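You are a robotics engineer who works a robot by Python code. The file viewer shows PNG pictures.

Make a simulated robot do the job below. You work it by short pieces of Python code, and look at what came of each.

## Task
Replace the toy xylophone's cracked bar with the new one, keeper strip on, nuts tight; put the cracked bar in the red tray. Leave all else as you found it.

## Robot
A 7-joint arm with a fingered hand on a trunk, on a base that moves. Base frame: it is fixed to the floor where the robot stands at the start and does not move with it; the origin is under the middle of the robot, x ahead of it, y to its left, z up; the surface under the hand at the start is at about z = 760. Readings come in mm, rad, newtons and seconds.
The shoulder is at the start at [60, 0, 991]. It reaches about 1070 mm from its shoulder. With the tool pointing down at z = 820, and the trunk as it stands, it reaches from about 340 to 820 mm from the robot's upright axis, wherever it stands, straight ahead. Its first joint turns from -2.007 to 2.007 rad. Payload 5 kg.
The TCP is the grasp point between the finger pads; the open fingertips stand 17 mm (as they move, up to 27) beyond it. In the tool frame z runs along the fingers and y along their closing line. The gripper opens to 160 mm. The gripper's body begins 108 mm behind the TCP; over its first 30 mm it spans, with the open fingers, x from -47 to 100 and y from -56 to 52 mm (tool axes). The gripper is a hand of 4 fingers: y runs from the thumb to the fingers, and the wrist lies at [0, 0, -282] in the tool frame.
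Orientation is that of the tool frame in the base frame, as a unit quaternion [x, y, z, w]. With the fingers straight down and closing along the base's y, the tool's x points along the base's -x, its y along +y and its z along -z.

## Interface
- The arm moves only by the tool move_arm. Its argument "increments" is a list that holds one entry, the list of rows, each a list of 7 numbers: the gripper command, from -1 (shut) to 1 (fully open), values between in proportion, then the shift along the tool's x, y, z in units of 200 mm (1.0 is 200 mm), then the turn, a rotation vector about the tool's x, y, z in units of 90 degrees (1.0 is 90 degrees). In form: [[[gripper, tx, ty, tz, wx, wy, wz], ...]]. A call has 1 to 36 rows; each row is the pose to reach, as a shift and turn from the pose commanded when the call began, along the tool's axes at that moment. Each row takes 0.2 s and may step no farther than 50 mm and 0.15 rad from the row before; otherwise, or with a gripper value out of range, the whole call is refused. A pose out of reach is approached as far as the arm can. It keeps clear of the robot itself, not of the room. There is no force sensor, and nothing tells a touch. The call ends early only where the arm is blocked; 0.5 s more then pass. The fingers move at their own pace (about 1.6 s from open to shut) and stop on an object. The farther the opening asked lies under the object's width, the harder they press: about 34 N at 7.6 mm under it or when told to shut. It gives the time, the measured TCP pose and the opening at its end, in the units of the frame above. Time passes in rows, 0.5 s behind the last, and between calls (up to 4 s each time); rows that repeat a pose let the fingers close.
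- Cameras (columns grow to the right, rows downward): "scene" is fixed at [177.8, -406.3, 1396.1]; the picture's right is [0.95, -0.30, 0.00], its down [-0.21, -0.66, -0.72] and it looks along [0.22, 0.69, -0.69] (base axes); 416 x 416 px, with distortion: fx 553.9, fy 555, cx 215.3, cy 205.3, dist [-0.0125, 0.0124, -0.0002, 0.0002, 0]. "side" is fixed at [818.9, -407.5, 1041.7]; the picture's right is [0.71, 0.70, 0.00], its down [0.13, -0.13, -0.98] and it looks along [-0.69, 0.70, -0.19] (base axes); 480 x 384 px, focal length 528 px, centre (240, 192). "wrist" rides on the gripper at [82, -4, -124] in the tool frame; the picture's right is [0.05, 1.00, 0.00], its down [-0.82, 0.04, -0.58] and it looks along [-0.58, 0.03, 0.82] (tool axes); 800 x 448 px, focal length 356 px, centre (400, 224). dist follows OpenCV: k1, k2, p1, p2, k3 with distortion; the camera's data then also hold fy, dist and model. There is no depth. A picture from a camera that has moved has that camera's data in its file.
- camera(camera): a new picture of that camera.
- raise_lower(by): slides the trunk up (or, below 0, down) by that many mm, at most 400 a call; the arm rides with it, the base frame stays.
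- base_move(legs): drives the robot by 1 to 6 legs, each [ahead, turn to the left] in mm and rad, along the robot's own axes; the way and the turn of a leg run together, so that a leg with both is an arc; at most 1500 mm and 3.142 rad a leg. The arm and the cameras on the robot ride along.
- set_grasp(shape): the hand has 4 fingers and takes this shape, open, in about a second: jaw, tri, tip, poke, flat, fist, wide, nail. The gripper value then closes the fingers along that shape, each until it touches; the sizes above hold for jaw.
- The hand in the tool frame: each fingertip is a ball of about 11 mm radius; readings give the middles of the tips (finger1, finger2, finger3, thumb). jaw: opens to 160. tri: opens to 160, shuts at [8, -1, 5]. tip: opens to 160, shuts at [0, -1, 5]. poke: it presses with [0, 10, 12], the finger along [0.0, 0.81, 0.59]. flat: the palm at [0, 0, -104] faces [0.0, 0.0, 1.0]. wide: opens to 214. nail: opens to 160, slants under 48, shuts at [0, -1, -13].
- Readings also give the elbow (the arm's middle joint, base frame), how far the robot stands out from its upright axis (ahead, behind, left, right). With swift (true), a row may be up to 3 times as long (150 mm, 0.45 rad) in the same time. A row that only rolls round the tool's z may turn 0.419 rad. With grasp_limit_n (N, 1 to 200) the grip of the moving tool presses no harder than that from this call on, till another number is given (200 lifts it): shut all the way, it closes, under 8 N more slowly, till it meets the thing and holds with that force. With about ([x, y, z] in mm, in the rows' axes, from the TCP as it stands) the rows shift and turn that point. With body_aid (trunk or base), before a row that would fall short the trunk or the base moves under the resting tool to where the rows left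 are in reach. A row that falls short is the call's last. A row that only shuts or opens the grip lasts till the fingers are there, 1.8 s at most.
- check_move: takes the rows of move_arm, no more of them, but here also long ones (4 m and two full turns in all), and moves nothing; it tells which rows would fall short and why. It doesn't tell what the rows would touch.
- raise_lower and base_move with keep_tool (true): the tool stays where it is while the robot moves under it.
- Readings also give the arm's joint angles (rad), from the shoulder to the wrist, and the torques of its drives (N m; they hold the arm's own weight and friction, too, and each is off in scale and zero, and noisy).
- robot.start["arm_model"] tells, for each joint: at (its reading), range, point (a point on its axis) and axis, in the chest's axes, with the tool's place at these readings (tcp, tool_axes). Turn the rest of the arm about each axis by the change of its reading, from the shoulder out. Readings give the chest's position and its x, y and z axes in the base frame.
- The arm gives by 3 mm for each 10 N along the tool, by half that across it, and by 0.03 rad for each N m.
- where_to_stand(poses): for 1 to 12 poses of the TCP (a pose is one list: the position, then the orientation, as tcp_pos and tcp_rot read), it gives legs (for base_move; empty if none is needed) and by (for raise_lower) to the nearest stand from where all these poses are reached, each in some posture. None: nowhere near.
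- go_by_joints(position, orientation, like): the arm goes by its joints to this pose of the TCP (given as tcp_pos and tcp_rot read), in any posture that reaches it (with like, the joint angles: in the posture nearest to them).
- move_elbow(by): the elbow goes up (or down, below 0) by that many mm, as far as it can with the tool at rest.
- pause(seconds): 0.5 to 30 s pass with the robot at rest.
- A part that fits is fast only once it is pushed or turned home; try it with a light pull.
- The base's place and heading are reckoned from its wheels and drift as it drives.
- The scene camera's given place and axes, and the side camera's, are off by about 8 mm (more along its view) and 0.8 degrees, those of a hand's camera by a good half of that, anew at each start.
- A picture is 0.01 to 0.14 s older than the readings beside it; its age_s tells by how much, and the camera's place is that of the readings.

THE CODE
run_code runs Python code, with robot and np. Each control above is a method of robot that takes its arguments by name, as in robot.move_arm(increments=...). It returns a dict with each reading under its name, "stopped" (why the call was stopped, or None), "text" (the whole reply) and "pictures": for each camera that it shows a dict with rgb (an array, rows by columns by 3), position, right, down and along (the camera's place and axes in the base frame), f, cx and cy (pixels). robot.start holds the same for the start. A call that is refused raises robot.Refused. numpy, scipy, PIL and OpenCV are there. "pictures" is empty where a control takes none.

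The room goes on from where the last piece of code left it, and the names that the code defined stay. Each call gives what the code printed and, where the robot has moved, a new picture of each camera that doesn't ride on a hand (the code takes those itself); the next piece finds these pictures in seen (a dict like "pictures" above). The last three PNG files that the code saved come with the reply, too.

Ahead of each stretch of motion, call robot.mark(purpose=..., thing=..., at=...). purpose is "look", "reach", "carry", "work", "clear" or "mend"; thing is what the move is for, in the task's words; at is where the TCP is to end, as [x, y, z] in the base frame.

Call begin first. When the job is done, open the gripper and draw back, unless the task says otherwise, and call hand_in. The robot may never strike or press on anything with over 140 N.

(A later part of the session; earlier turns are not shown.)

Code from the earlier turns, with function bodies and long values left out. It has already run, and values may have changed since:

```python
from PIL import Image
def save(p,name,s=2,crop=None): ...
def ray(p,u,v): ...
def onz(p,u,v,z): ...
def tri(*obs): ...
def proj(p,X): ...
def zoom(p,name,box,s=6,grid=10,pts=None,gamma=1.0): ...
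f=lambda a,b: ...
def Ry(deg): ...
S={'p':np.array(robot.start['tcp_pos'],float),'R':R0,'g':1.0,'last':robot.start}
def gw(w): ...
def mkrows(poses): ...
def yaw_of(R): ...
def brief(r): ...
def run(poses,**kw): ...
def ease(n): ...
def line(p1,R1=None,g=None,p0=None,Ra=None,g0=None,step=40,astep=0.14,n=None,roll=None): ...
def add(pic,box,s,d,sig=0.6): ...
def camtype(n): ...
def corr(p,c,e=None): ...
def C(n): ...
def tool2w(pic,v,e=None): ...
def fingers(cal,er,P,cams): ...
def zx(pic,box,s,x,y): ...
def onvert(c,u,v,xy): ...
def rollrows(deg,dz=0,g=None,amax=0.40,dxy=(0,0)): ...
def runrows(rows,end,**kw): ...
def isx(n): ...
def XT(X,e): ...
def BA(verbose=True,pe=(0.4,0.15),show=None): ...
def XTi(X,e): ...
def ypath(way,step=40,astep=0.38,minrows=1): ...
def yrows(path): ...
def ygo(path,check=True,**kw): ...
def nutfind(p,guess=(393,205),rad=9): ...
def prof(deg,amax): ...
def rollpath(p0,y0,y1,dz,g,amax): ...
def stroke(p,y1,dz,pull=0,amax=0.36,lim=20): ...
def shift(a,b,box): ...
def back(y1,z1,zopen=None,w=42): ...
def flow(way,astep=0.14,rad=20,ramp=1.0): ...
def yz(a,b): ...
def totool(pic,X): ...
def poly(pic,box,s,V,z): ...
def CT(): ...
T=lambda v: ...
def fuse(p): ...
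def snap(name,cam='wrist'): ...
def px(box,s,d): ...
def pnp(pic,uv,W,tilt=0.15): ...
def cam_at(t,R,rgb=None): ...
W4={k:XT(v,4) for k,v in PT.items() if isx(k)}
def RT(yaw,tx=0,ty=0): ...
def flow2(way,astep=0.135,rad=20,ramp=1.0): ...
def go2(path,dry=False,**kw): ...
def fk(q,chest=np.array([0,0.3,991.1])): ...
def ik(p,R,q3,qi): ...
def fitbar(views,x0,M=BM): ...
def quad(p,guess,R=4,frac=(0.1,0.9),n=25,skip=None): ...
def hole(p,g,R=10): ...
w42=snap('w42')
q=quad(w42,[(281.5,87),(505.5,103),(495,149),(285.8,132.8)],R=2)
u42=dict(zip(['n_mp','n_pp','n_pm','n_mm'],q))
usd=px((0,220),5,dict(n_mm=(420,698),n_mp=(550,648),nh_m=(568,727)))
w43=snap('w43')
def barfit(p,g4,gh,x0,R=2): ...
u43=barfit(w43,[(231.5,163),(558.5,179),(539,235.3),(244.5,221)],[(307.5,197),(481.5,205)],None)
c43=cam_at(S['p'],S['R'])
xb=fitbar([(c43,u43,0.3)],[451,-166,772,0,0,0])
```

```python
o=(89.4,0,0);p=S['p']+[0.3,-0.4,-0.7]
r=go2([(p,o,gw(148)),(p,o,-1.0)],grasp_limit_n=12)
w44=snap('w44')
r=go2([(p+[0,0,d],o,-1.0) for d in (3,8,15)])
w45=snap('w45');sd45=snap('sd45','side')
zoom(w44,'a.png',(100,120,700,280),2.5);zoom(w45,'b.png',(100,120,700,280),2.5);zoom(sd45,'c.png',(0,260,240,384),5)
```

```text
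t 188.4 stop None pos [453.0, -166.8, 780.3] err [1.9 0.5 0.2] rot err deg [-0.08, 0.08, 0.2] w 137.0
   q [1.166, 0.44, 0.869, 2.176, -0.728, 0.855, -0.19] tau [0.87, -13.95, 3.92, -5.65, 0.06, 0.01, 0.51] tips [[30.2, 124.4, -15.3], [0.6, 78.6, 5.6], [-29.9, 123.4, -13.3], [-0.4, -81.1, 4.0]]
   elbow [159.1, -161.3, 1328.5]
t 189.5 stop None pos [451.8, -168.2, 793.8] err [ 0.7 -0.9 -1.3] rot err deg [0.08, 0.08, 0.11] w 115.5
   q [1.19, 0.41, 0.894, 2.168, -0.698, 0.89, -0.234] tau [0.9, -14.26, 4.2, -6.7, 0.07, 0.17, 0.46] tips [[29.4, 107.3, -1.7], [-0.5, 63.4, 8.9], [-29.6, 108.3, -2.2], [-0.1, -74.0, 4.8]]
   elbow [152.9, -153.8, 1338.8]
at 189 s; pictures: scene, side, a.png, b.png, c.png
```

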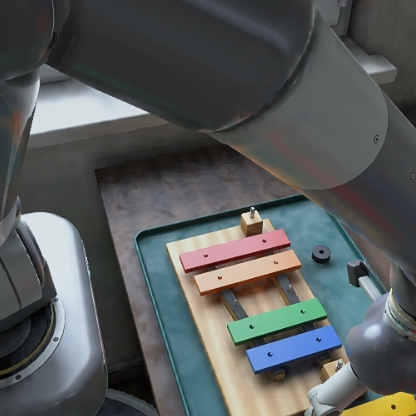

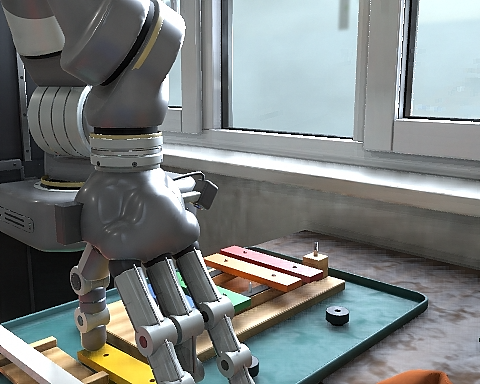

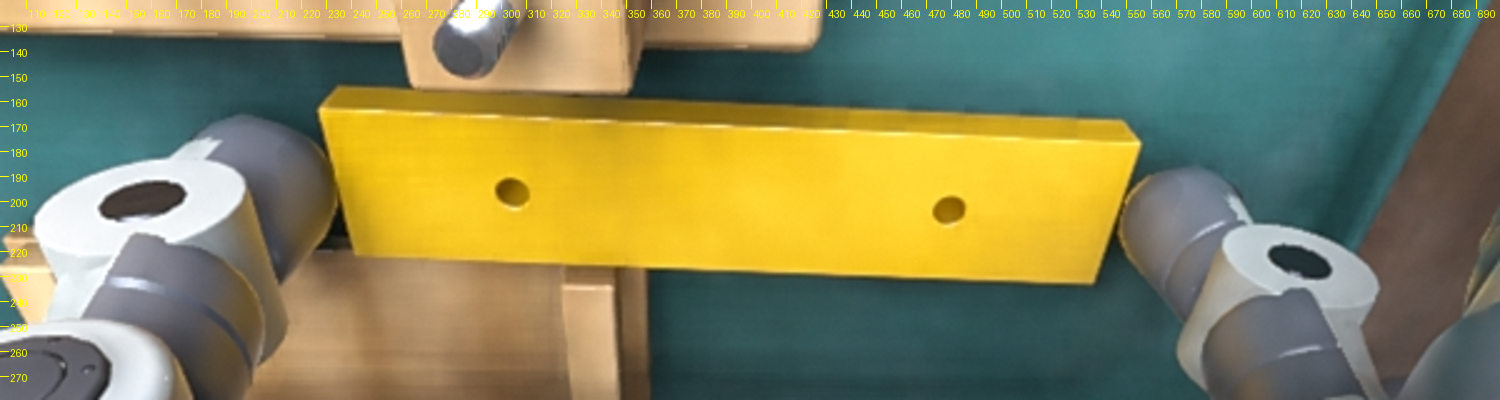

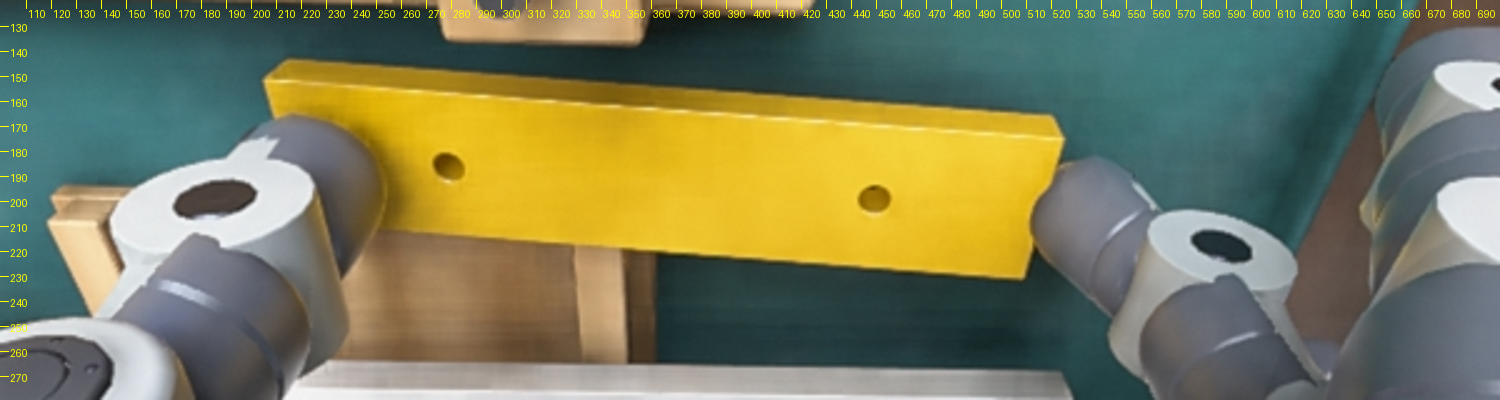

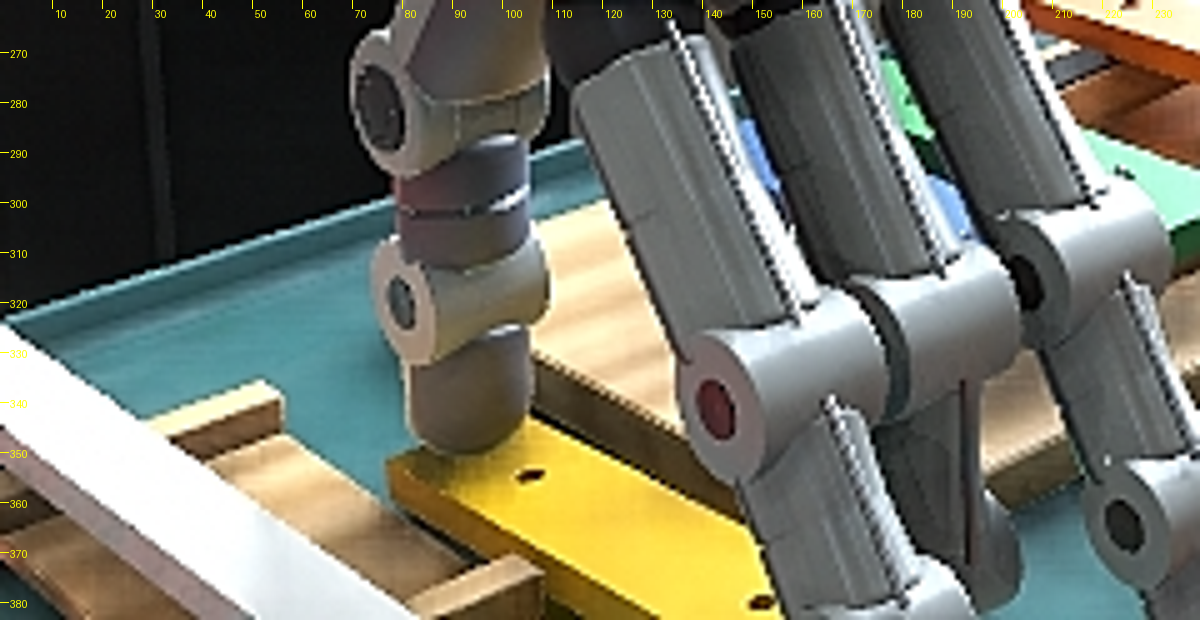

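```python
p=S['p'].copy()
r=go2([(p-[0,0,3],o,-1.0),(p-[0,0,3],o,gw(158))])
w46=snap('w46');sd46=snap('sd46','side')
zoom(w46,'a.png',(0,0,800,448),2,grid=50);zoom(sd46,'c.png',(0,260,240,384),5)
```

```text
t 191.4 stop None pos [451.3, -167.1, 791.9] err [ 0.2  0.2 -0.2] rot err deg [-0.08, 0.08, 0.11] w 159.4
   q [1.187, 0.414, 0.888, 2.173, -0.702, 0.881, -0.227] tau [0.43, -13.69, 3.88, -6.79, -0.03, 0.07, 0.5] tips [[30.1, 123.2, -13.0], [-0.2, 90.5, 6.2], [-30.1, 121.5, -11.6], [0.5, -92.4, 4.1]]
   elbow [156.1, -152.9, 1333.7]
at 191 s; pictures: scene, side, a.png, c.png
```

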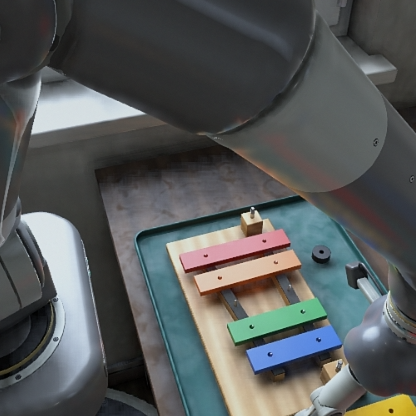

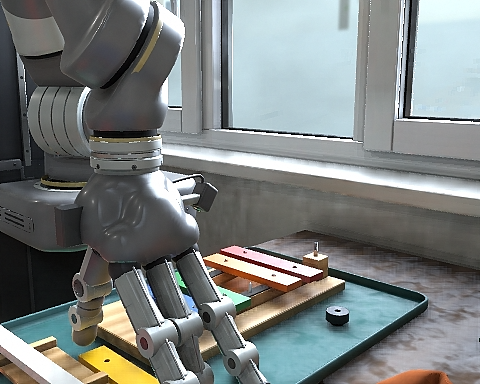

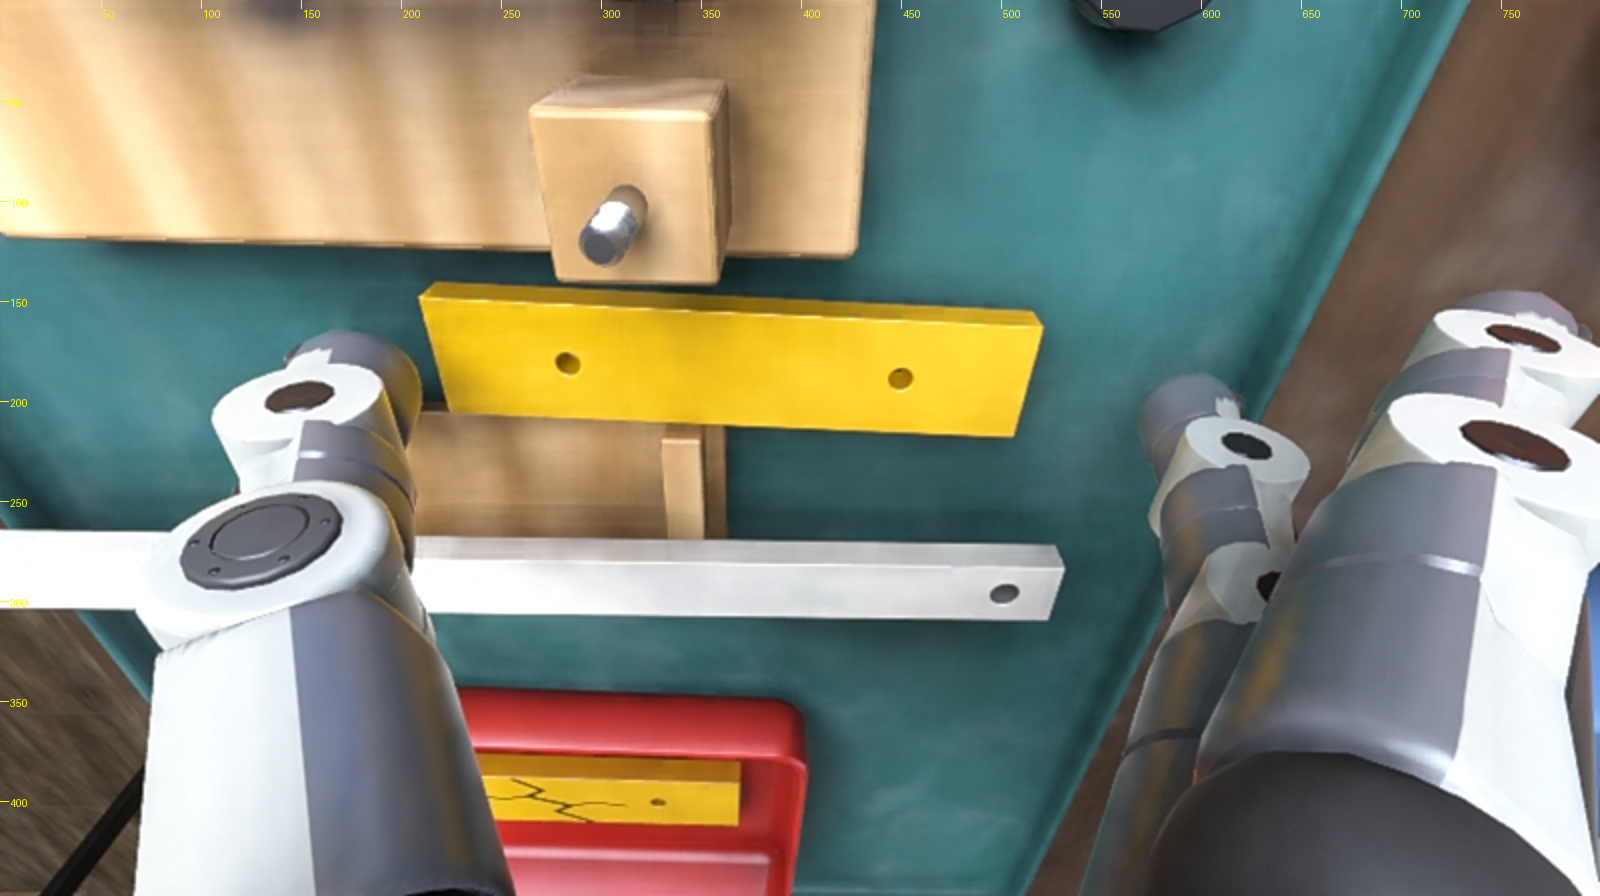

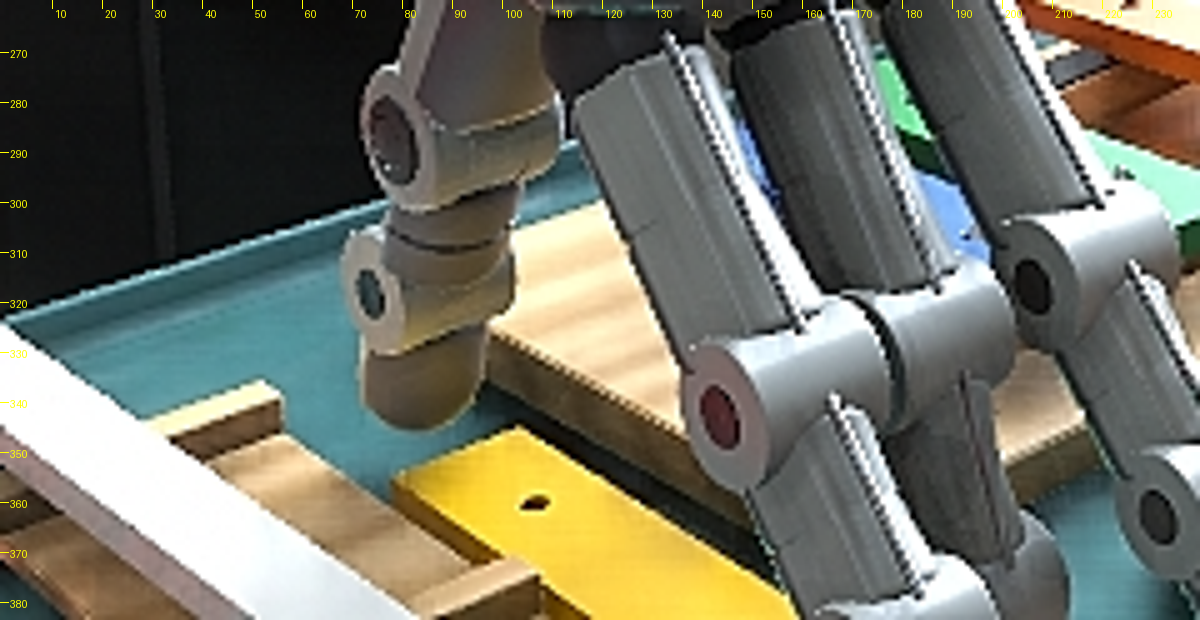

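```python
u46=barfit(w46,[(209,148),(521.5,163),(507,218),(224,205.5)],[(283,181),(450,189)],None)
xb=fitbar([(cam_at(S['p'],S['R']),u46,0.3)],[439,-166,772,0,0,0]);print(xb[:3]-S['p'])
o=(90-xb[5],0,0);pz=xb[2]+8.0
p=np.array([xb[0]-0.3,xb[1],pz]);print(p,o)
path=[(np.r_[p[:2],pz+9],o,gw(156)),(np.r_[p[:2],pz+3],o,gw(151)),(p,o,gw(148))]+[(p,o,-1.0)]*6
r=go2(path,grasp_limit_n=15)
w47=snap('w47')
zoom(w47,'a.png',(100,120,700,280),2.5)
```

```text
bar [438.45, -166.81, 772.61, -0.13, -0.35, 0.61] sd [0.13, 0.1, 0.15, 0.47, 0.27, 0.15] rms 0.56
[-12.7   0.5 -19.5]
[ 438.1 -166.8  780.6] (np.float64(89.39225416473455), 0, 0)
t 193.6 stop None pos [439.1, -166.9, 781.9] err [ 1.  -0.1  1.3] rot err deg [-0.32, -0.0, 0.12] w 143.5
   q [1.22, 0.412, 0.904, 2.215, -0.714, 0.838, -0.202] tau [0.87, -11.95, 3.34, -4.4, 0.07, 0.14, 0.52] tips [[29.3, 105.6, 0.7], [-0.1, 76.1, 8.6], [-30.8, 96.6, 4.7], [-0.6, -80.6, 5.8]]
   elbow [151.5, -156.9, 1335.7]
at 194 s; pictures: scene, side, a.png
```

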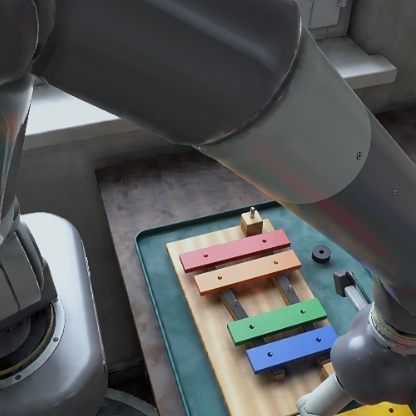

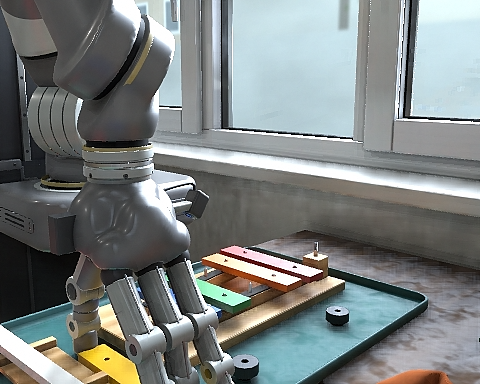

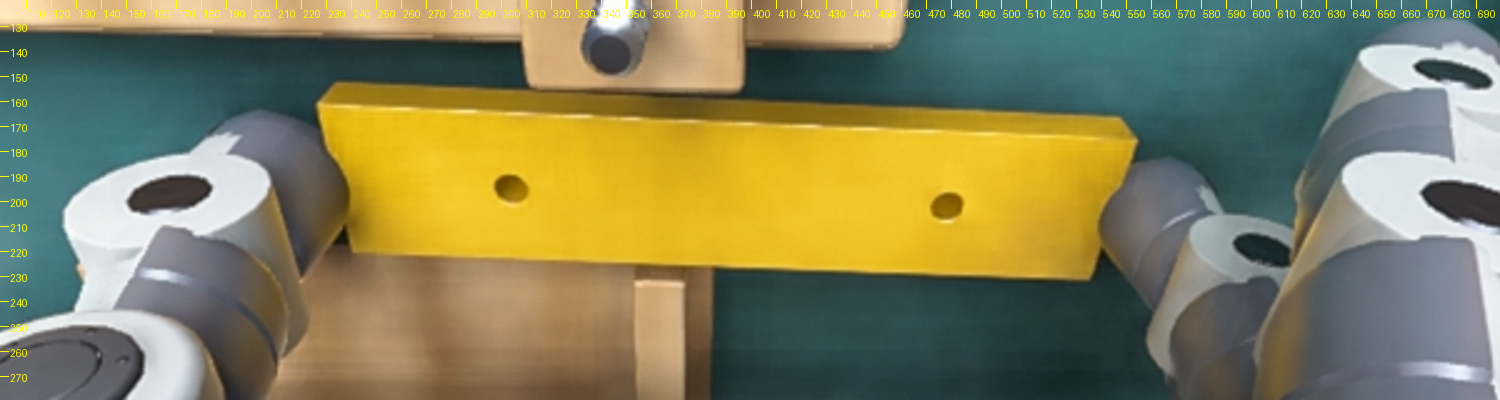

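```python
robot.mark(purpose='carry',thing='new bar',at=[381,17,812])
r=go2([(p+[0,0,d],o,-1.0) for d in (2,5,9,15)])
w48=snap('w48');sd48=snap('sd48','side')
zoom(w48,'b.png',(100,120,700,280),2.5);zoom(sd48,'c.png',(0,260,240,384),5)
```

```text
t 194.9 stop None pos [439.1, -166.4, 794.9] err [ 1.   0.4 -0.7] rot err deg [0.08, 0.08, 0.04] w 143.5
   q [1.237, 0.387, 0.925, 2.204, -0.688, 0.874, -0.241] tau [0.05, -12.91, 3.75, -7.18, -0.04, 0.08, 0.51] tips [[29.3, 105.6, 0.7], [-0.1, 76.1, 8.6], [-30.7, 95.1, 4.2], [-0.6, -80.6, 5.8]]
   elbow [146.5, -149.2, 1339.5]
at 195 s; pictures: scene, side, b.png, c.png
```

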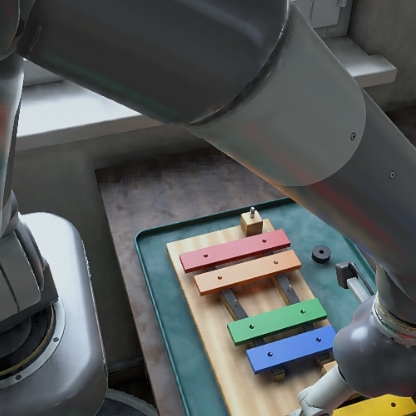

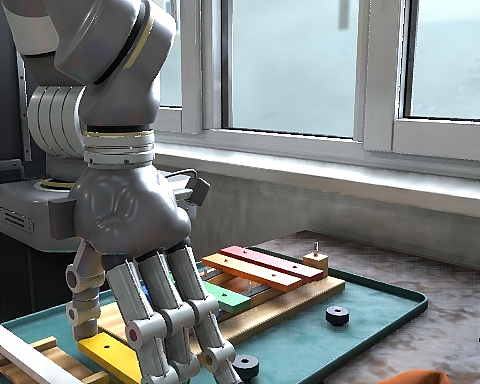

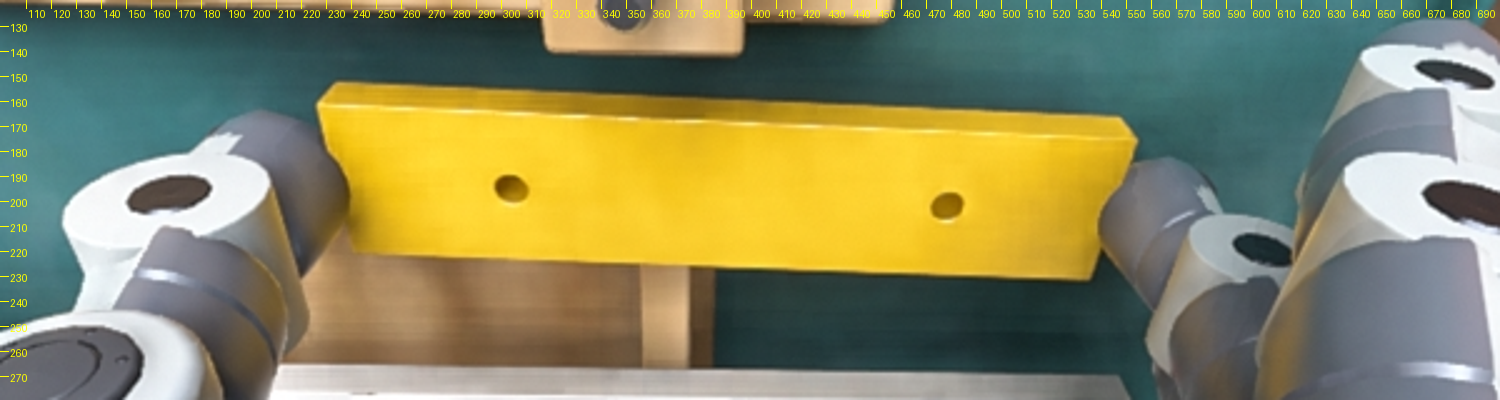

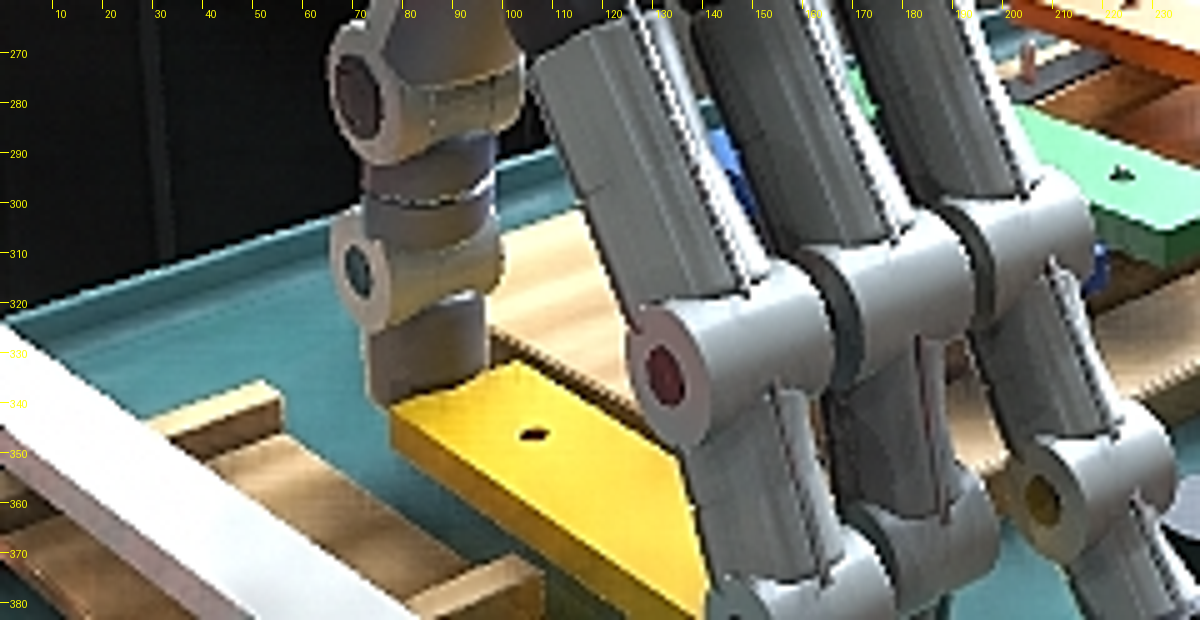

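```python
u48=barfit(w48,[(226.5,160.5),(554,175),(536,231.5),(240,219.5)],[(304,194.5),(478,201.5)],None)
def inhand(u,sg=0.3):
    # bar pose in a frame riding with the tool at yaw 90
    return fitbar([(cam_at(np.zeros(3),Ry(90)),u,sg)],[0,0,-9,0,0,0])
xh=inhand(u48)
r=go2(flow2([(np.r_[p[:2],874],None,None,22),([381,16,874],(88.4,0,0),None,32),([381,16,864],None,None,12)],rad=22))
w49=snap('w49');sd49=snap('sd49','side')
zoom(w49,'a.png',(0,0,800,448),2,grid=50)
```

```text
bar [-0.95, 0.15, -9.24, 0.25, 0.42, -0.12] sd [0.15, 0.12, 0.19, 0.55, 0.4, 0.23] rms 2.92
t 197.5 stop None pos [380.1, 16.3, 862.7] err [-0.9  0.3 -1.3] rot err deg [-0.0, 0.16, 0.14] w 143.5
   q [1.079, -0.195, 1.052, 2.398, -0.035, 0.998, -0.48] tau [0.95, -0.53, -1.79, -8.16, 0.07, -0.01, 0.55] tips [[29.7, 104.9, -0.2], [-0.1, 76.1, 8.6], [-30.7, 95.1, 4.2], [-0.6, -80.6, 5.8]]
   elbow [61.9, 66.1, 1373.5]
at 197 s; pictures: scene, side, a.png
```

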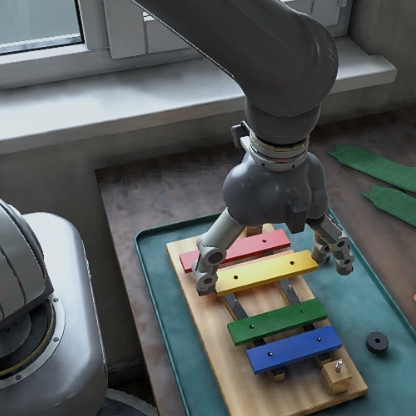

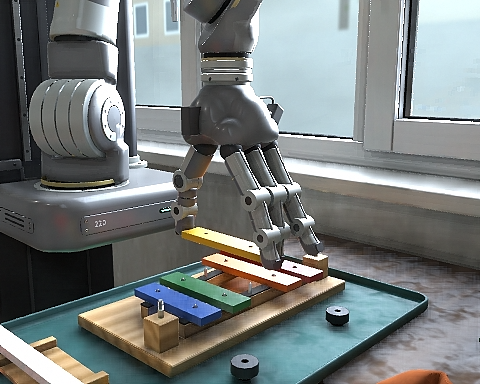

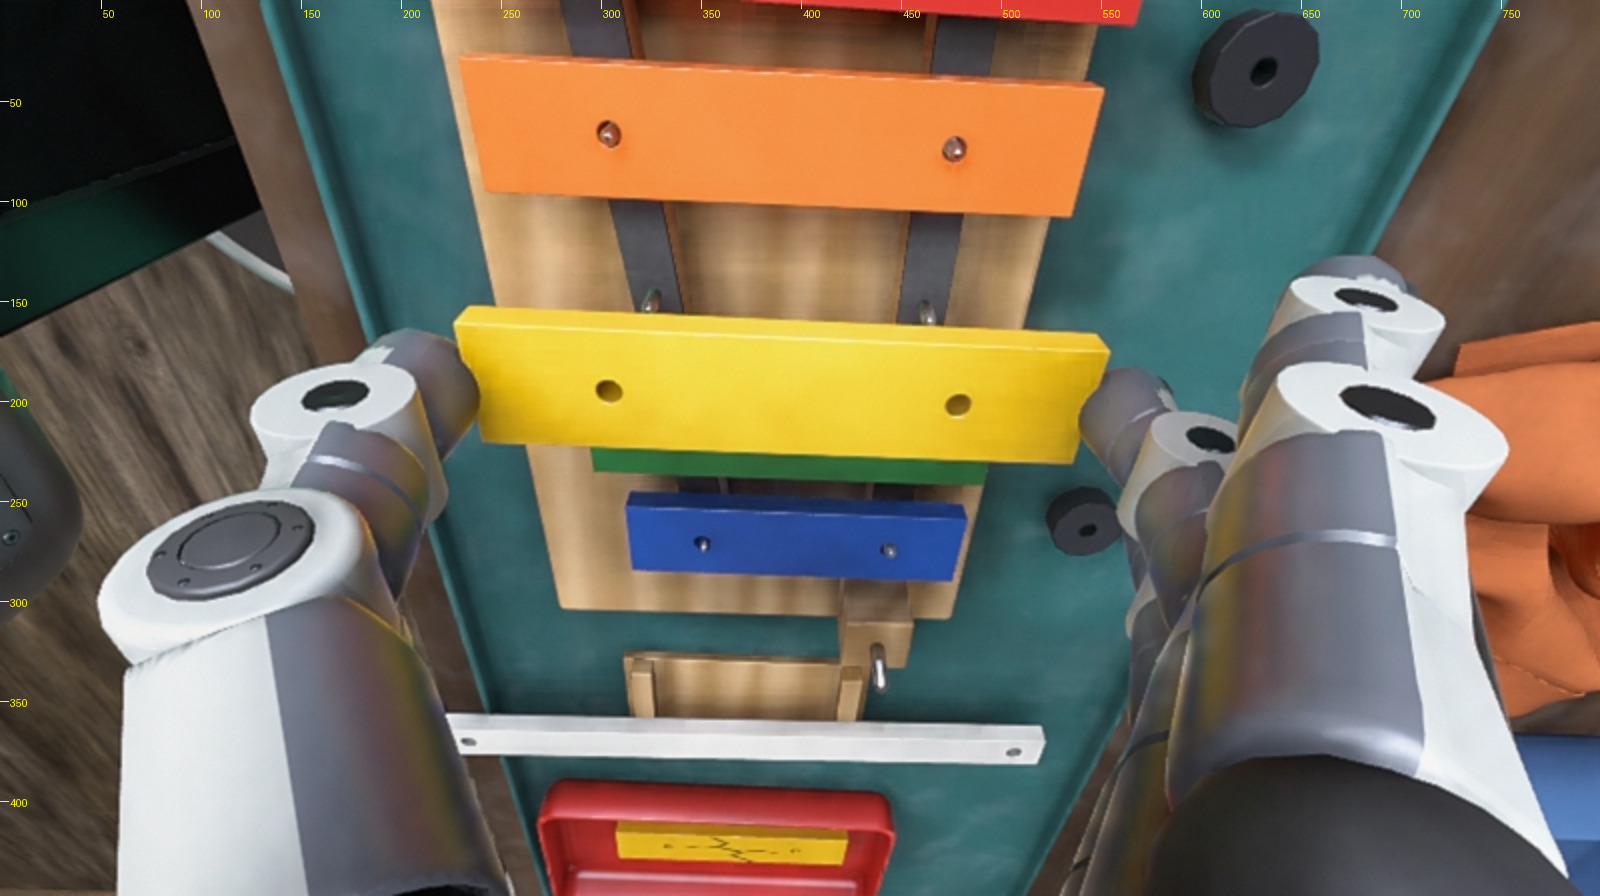

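```python
zoom(w49,'a.png',(215,15,395,300),5);zoom(w49,'b.png',(410,15,590,300),5)
im=Image.new('RGB',(1280,640))
zoom(w49,'t1.png',(295,135,345,210),8,grid=5);zoom(w49,'t2.png',(445,140,495,215),8,grid=5)
im=Image.new('RGB',(800,600));im.paste(Image.open('t1.png'),(0,0));im.paste(Image.open('t2.png'),(400,0));im=im.resize((1600,1200),Image.BICUBIC);im.save('c.png')
import os;os.remove('t1.png');os.remove('t2.png')
```

```text
at 197 s; pictures: a.png, b.png, c.png
```

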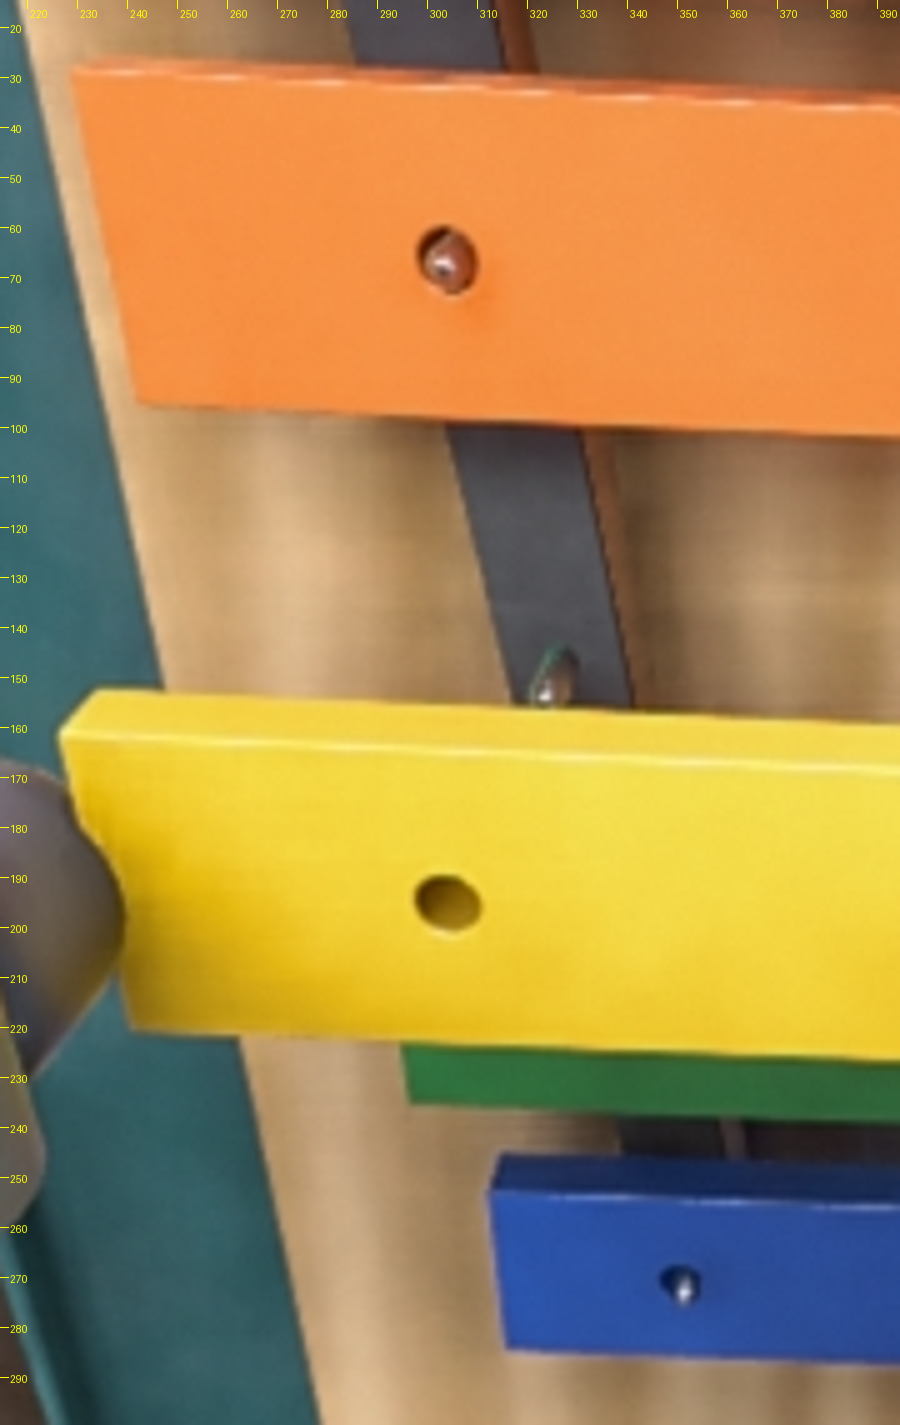

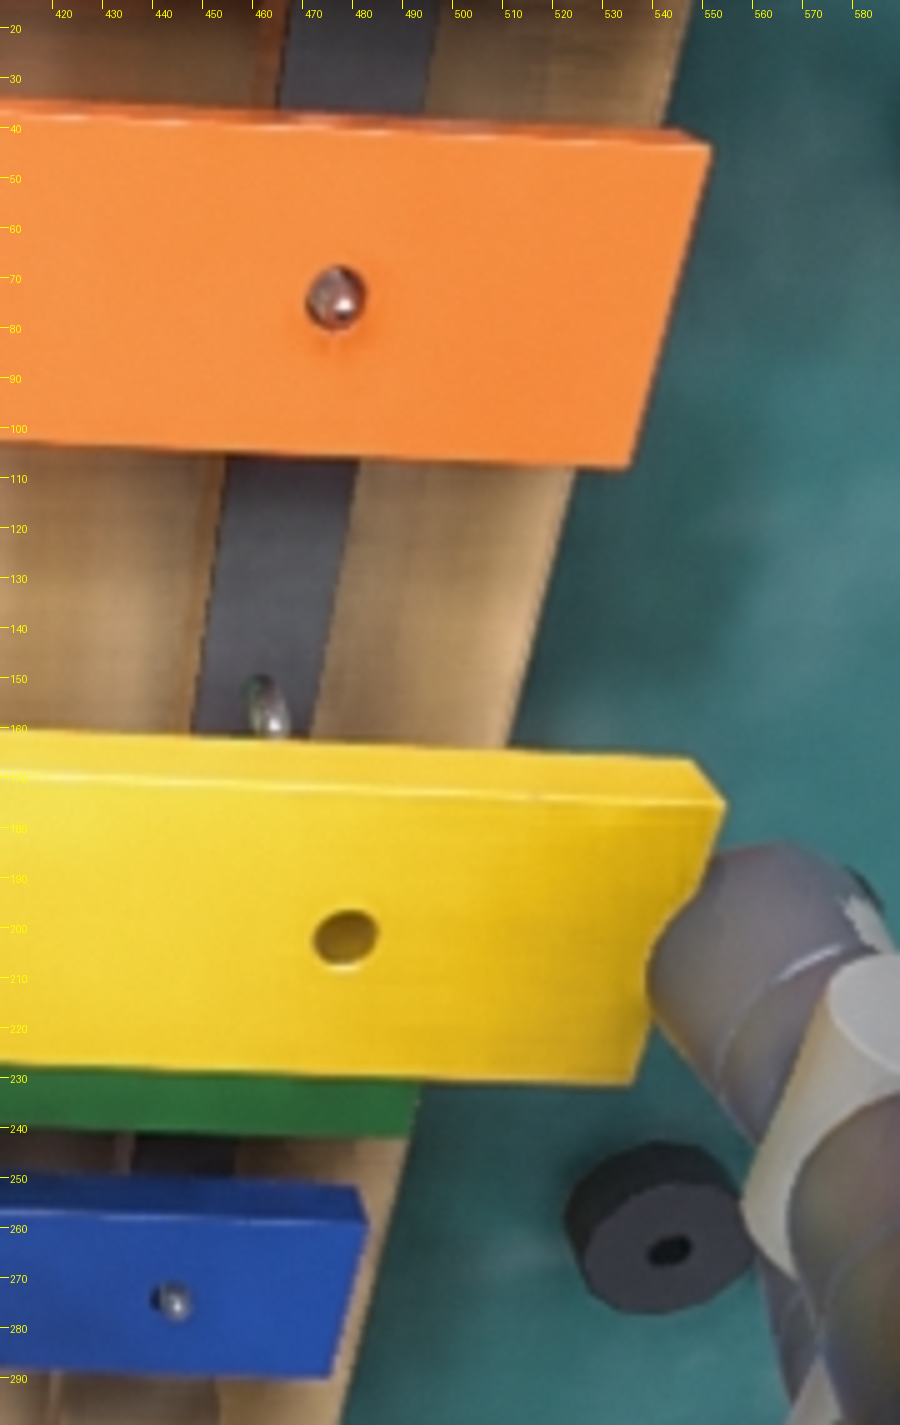

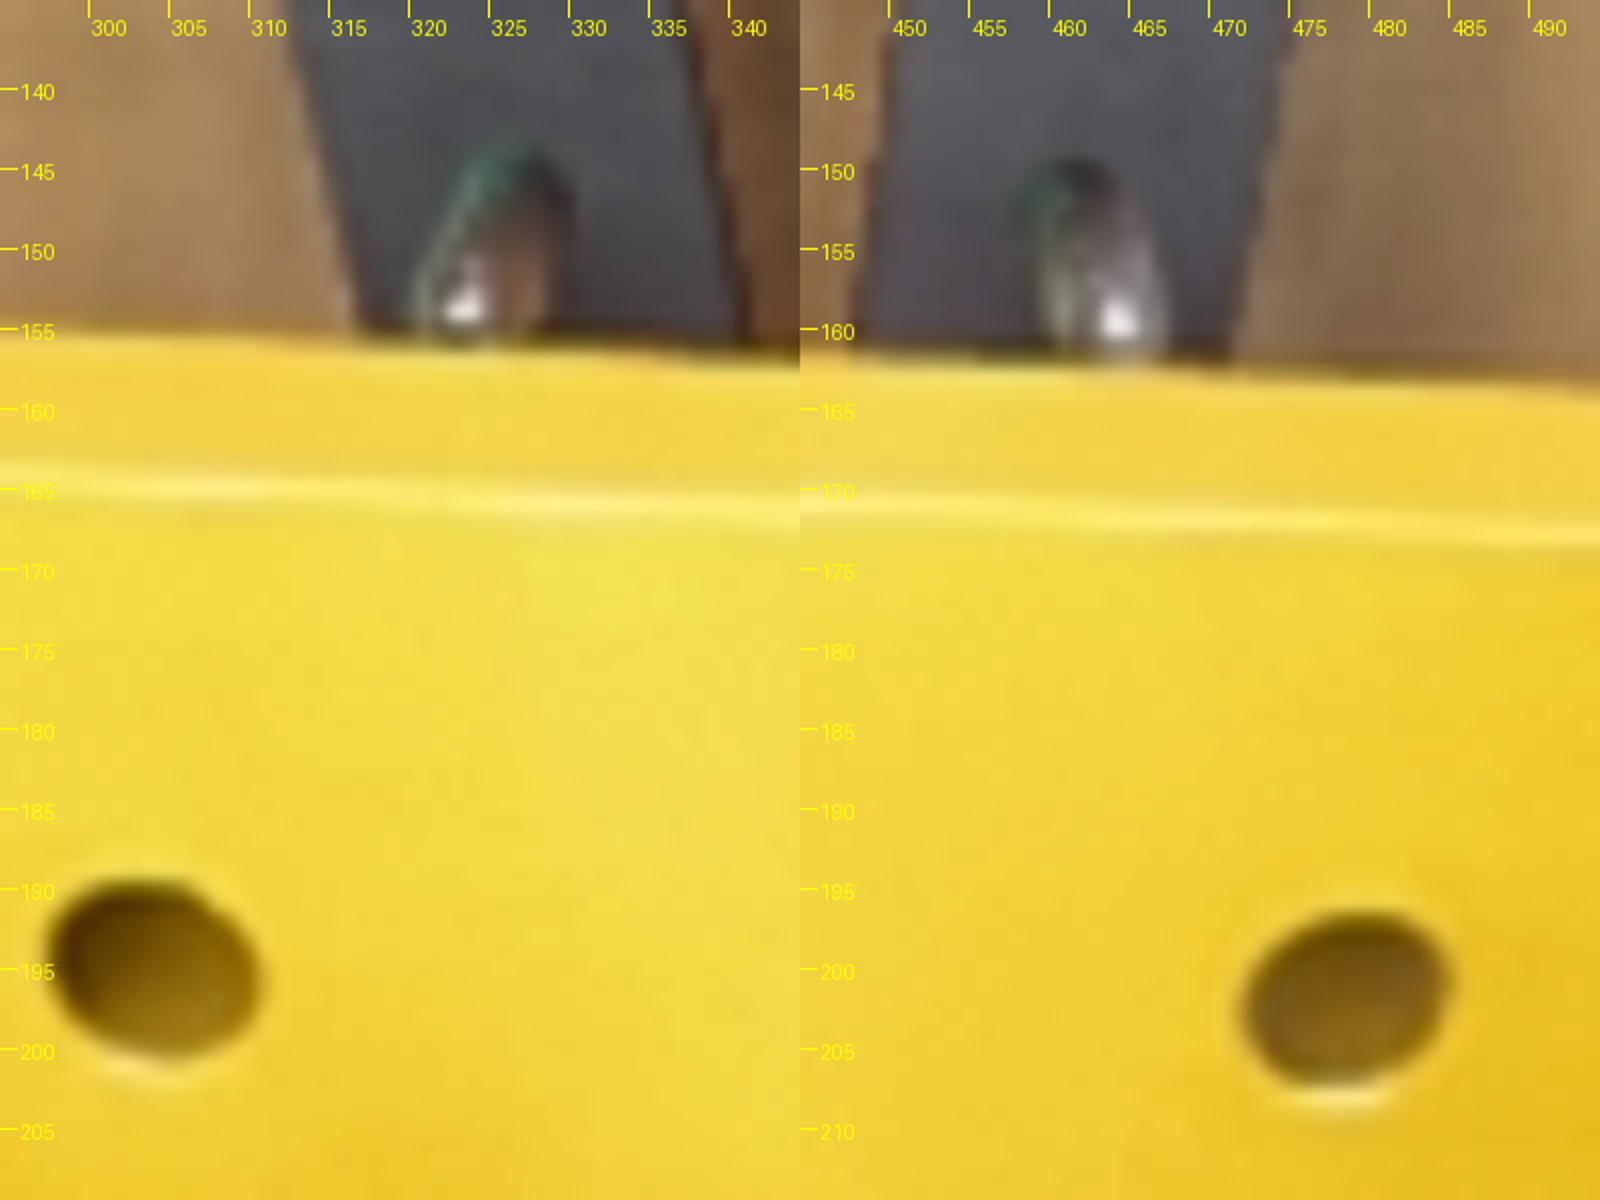

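```python
uv={**px((215,15),5,dict(Omp=(71,70),Omm=(138,403),Gmm=(410,1105),Bmp=(487,1191),Bmm=(505,1349))),**px((410,15),5,dict(Opp=(712,146),Opm=(629,468),Gpm=(406,1137),Bpp=(369,1222),Bpm=(330,1379))),**px((0,0),2,dict(base_mm=(559,607),base_pm=(951,620)))}
t49,R49=pnp('w49',uv,W4)
c=cam_at(t49,R49)
pins=np.array([onz(c,326.6,147.3,798.2),onz(c,461.2,152.9,798.2)]);print(pins,pins.mean(0),np.degrees(np.arctan2(*(pins[1]-pins[0])[1::-1])))
u49={**px((215,15),5,dict(n_mp=(59,735),n_mm=(131,1031),b_mp=(97,689))),**px((410,15),5,dict(n_pp=(727,804),n_pm=(632,1085),b_pp=(692,760))),'nh_m':(304.1,195.2),'nh_p':(478.5,202.2)}
xb=fitbar([(c,u49,0.3)],[380,16,853,0,0,1.6])
xh=inhand(u49)
```

```text
pnp t [380.8, 16.89, 862.96] t-cmd [-0.2, 0.89, -1.04] rot-cmd deg [0.18, 0.04, -0.09] rms px 0.55
[[342.   14.7 798.2]
 [419.1  17.2 798.2]] [380.6  15.9 798.2] 1.8311260806165384
bar [379.91, 17.07, 853.88, -0.18, 0.32, 1.46] sd [0.12, 0.08, 0.12, 0.42, 0.23, 0.14] rms 0.94
bar [-0.87, 0.17, -9.08, -0.35, 0.28, -0.06] sd [0.12, 0.08, 0.12, 0.42, 0.23, 0.14] rms 0.94
at 197 s; pictures: none, as the robot has not moved
```

```python
o=(88.15,0,0);pb=S['p']+[0.65,-0.85,-34]
r=go2(flow2([(pb,o,None,12)]))
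w50=snap('w50');sd50=snap('sd50','side')
zoom(w50,'a.png',(165,25,385,345),4.3);zoom(w50,'b.png',(420,25,640,345),4.3);zoom(sd50,'c.png',(165,235,295,315),11)
```

```text
t 198.8 stop None pos [382.2, 16.9, 828.5] err [ 0.6  1.7 -1.5] rot err deg [0.16, 0.33, 0.39] w 143.5
   q [1.129, -0.049, 1.159, 2.435, -0.148, 0.848, -0.274] tau [0.23, -2.51, -0.6, -7.69, -0.03, -0.02, 0.55] tips [[29.7, 104.9, -0.2], [-0.1, 76.1, 8.6], [-30.7, 95.1, 4.2], [-0.6, -80.6, 5.8]]
   elbow [92.9, 17.3, 1379.1]
at 199 s; pictures: scene, side, a.png, b.png, c.png
```

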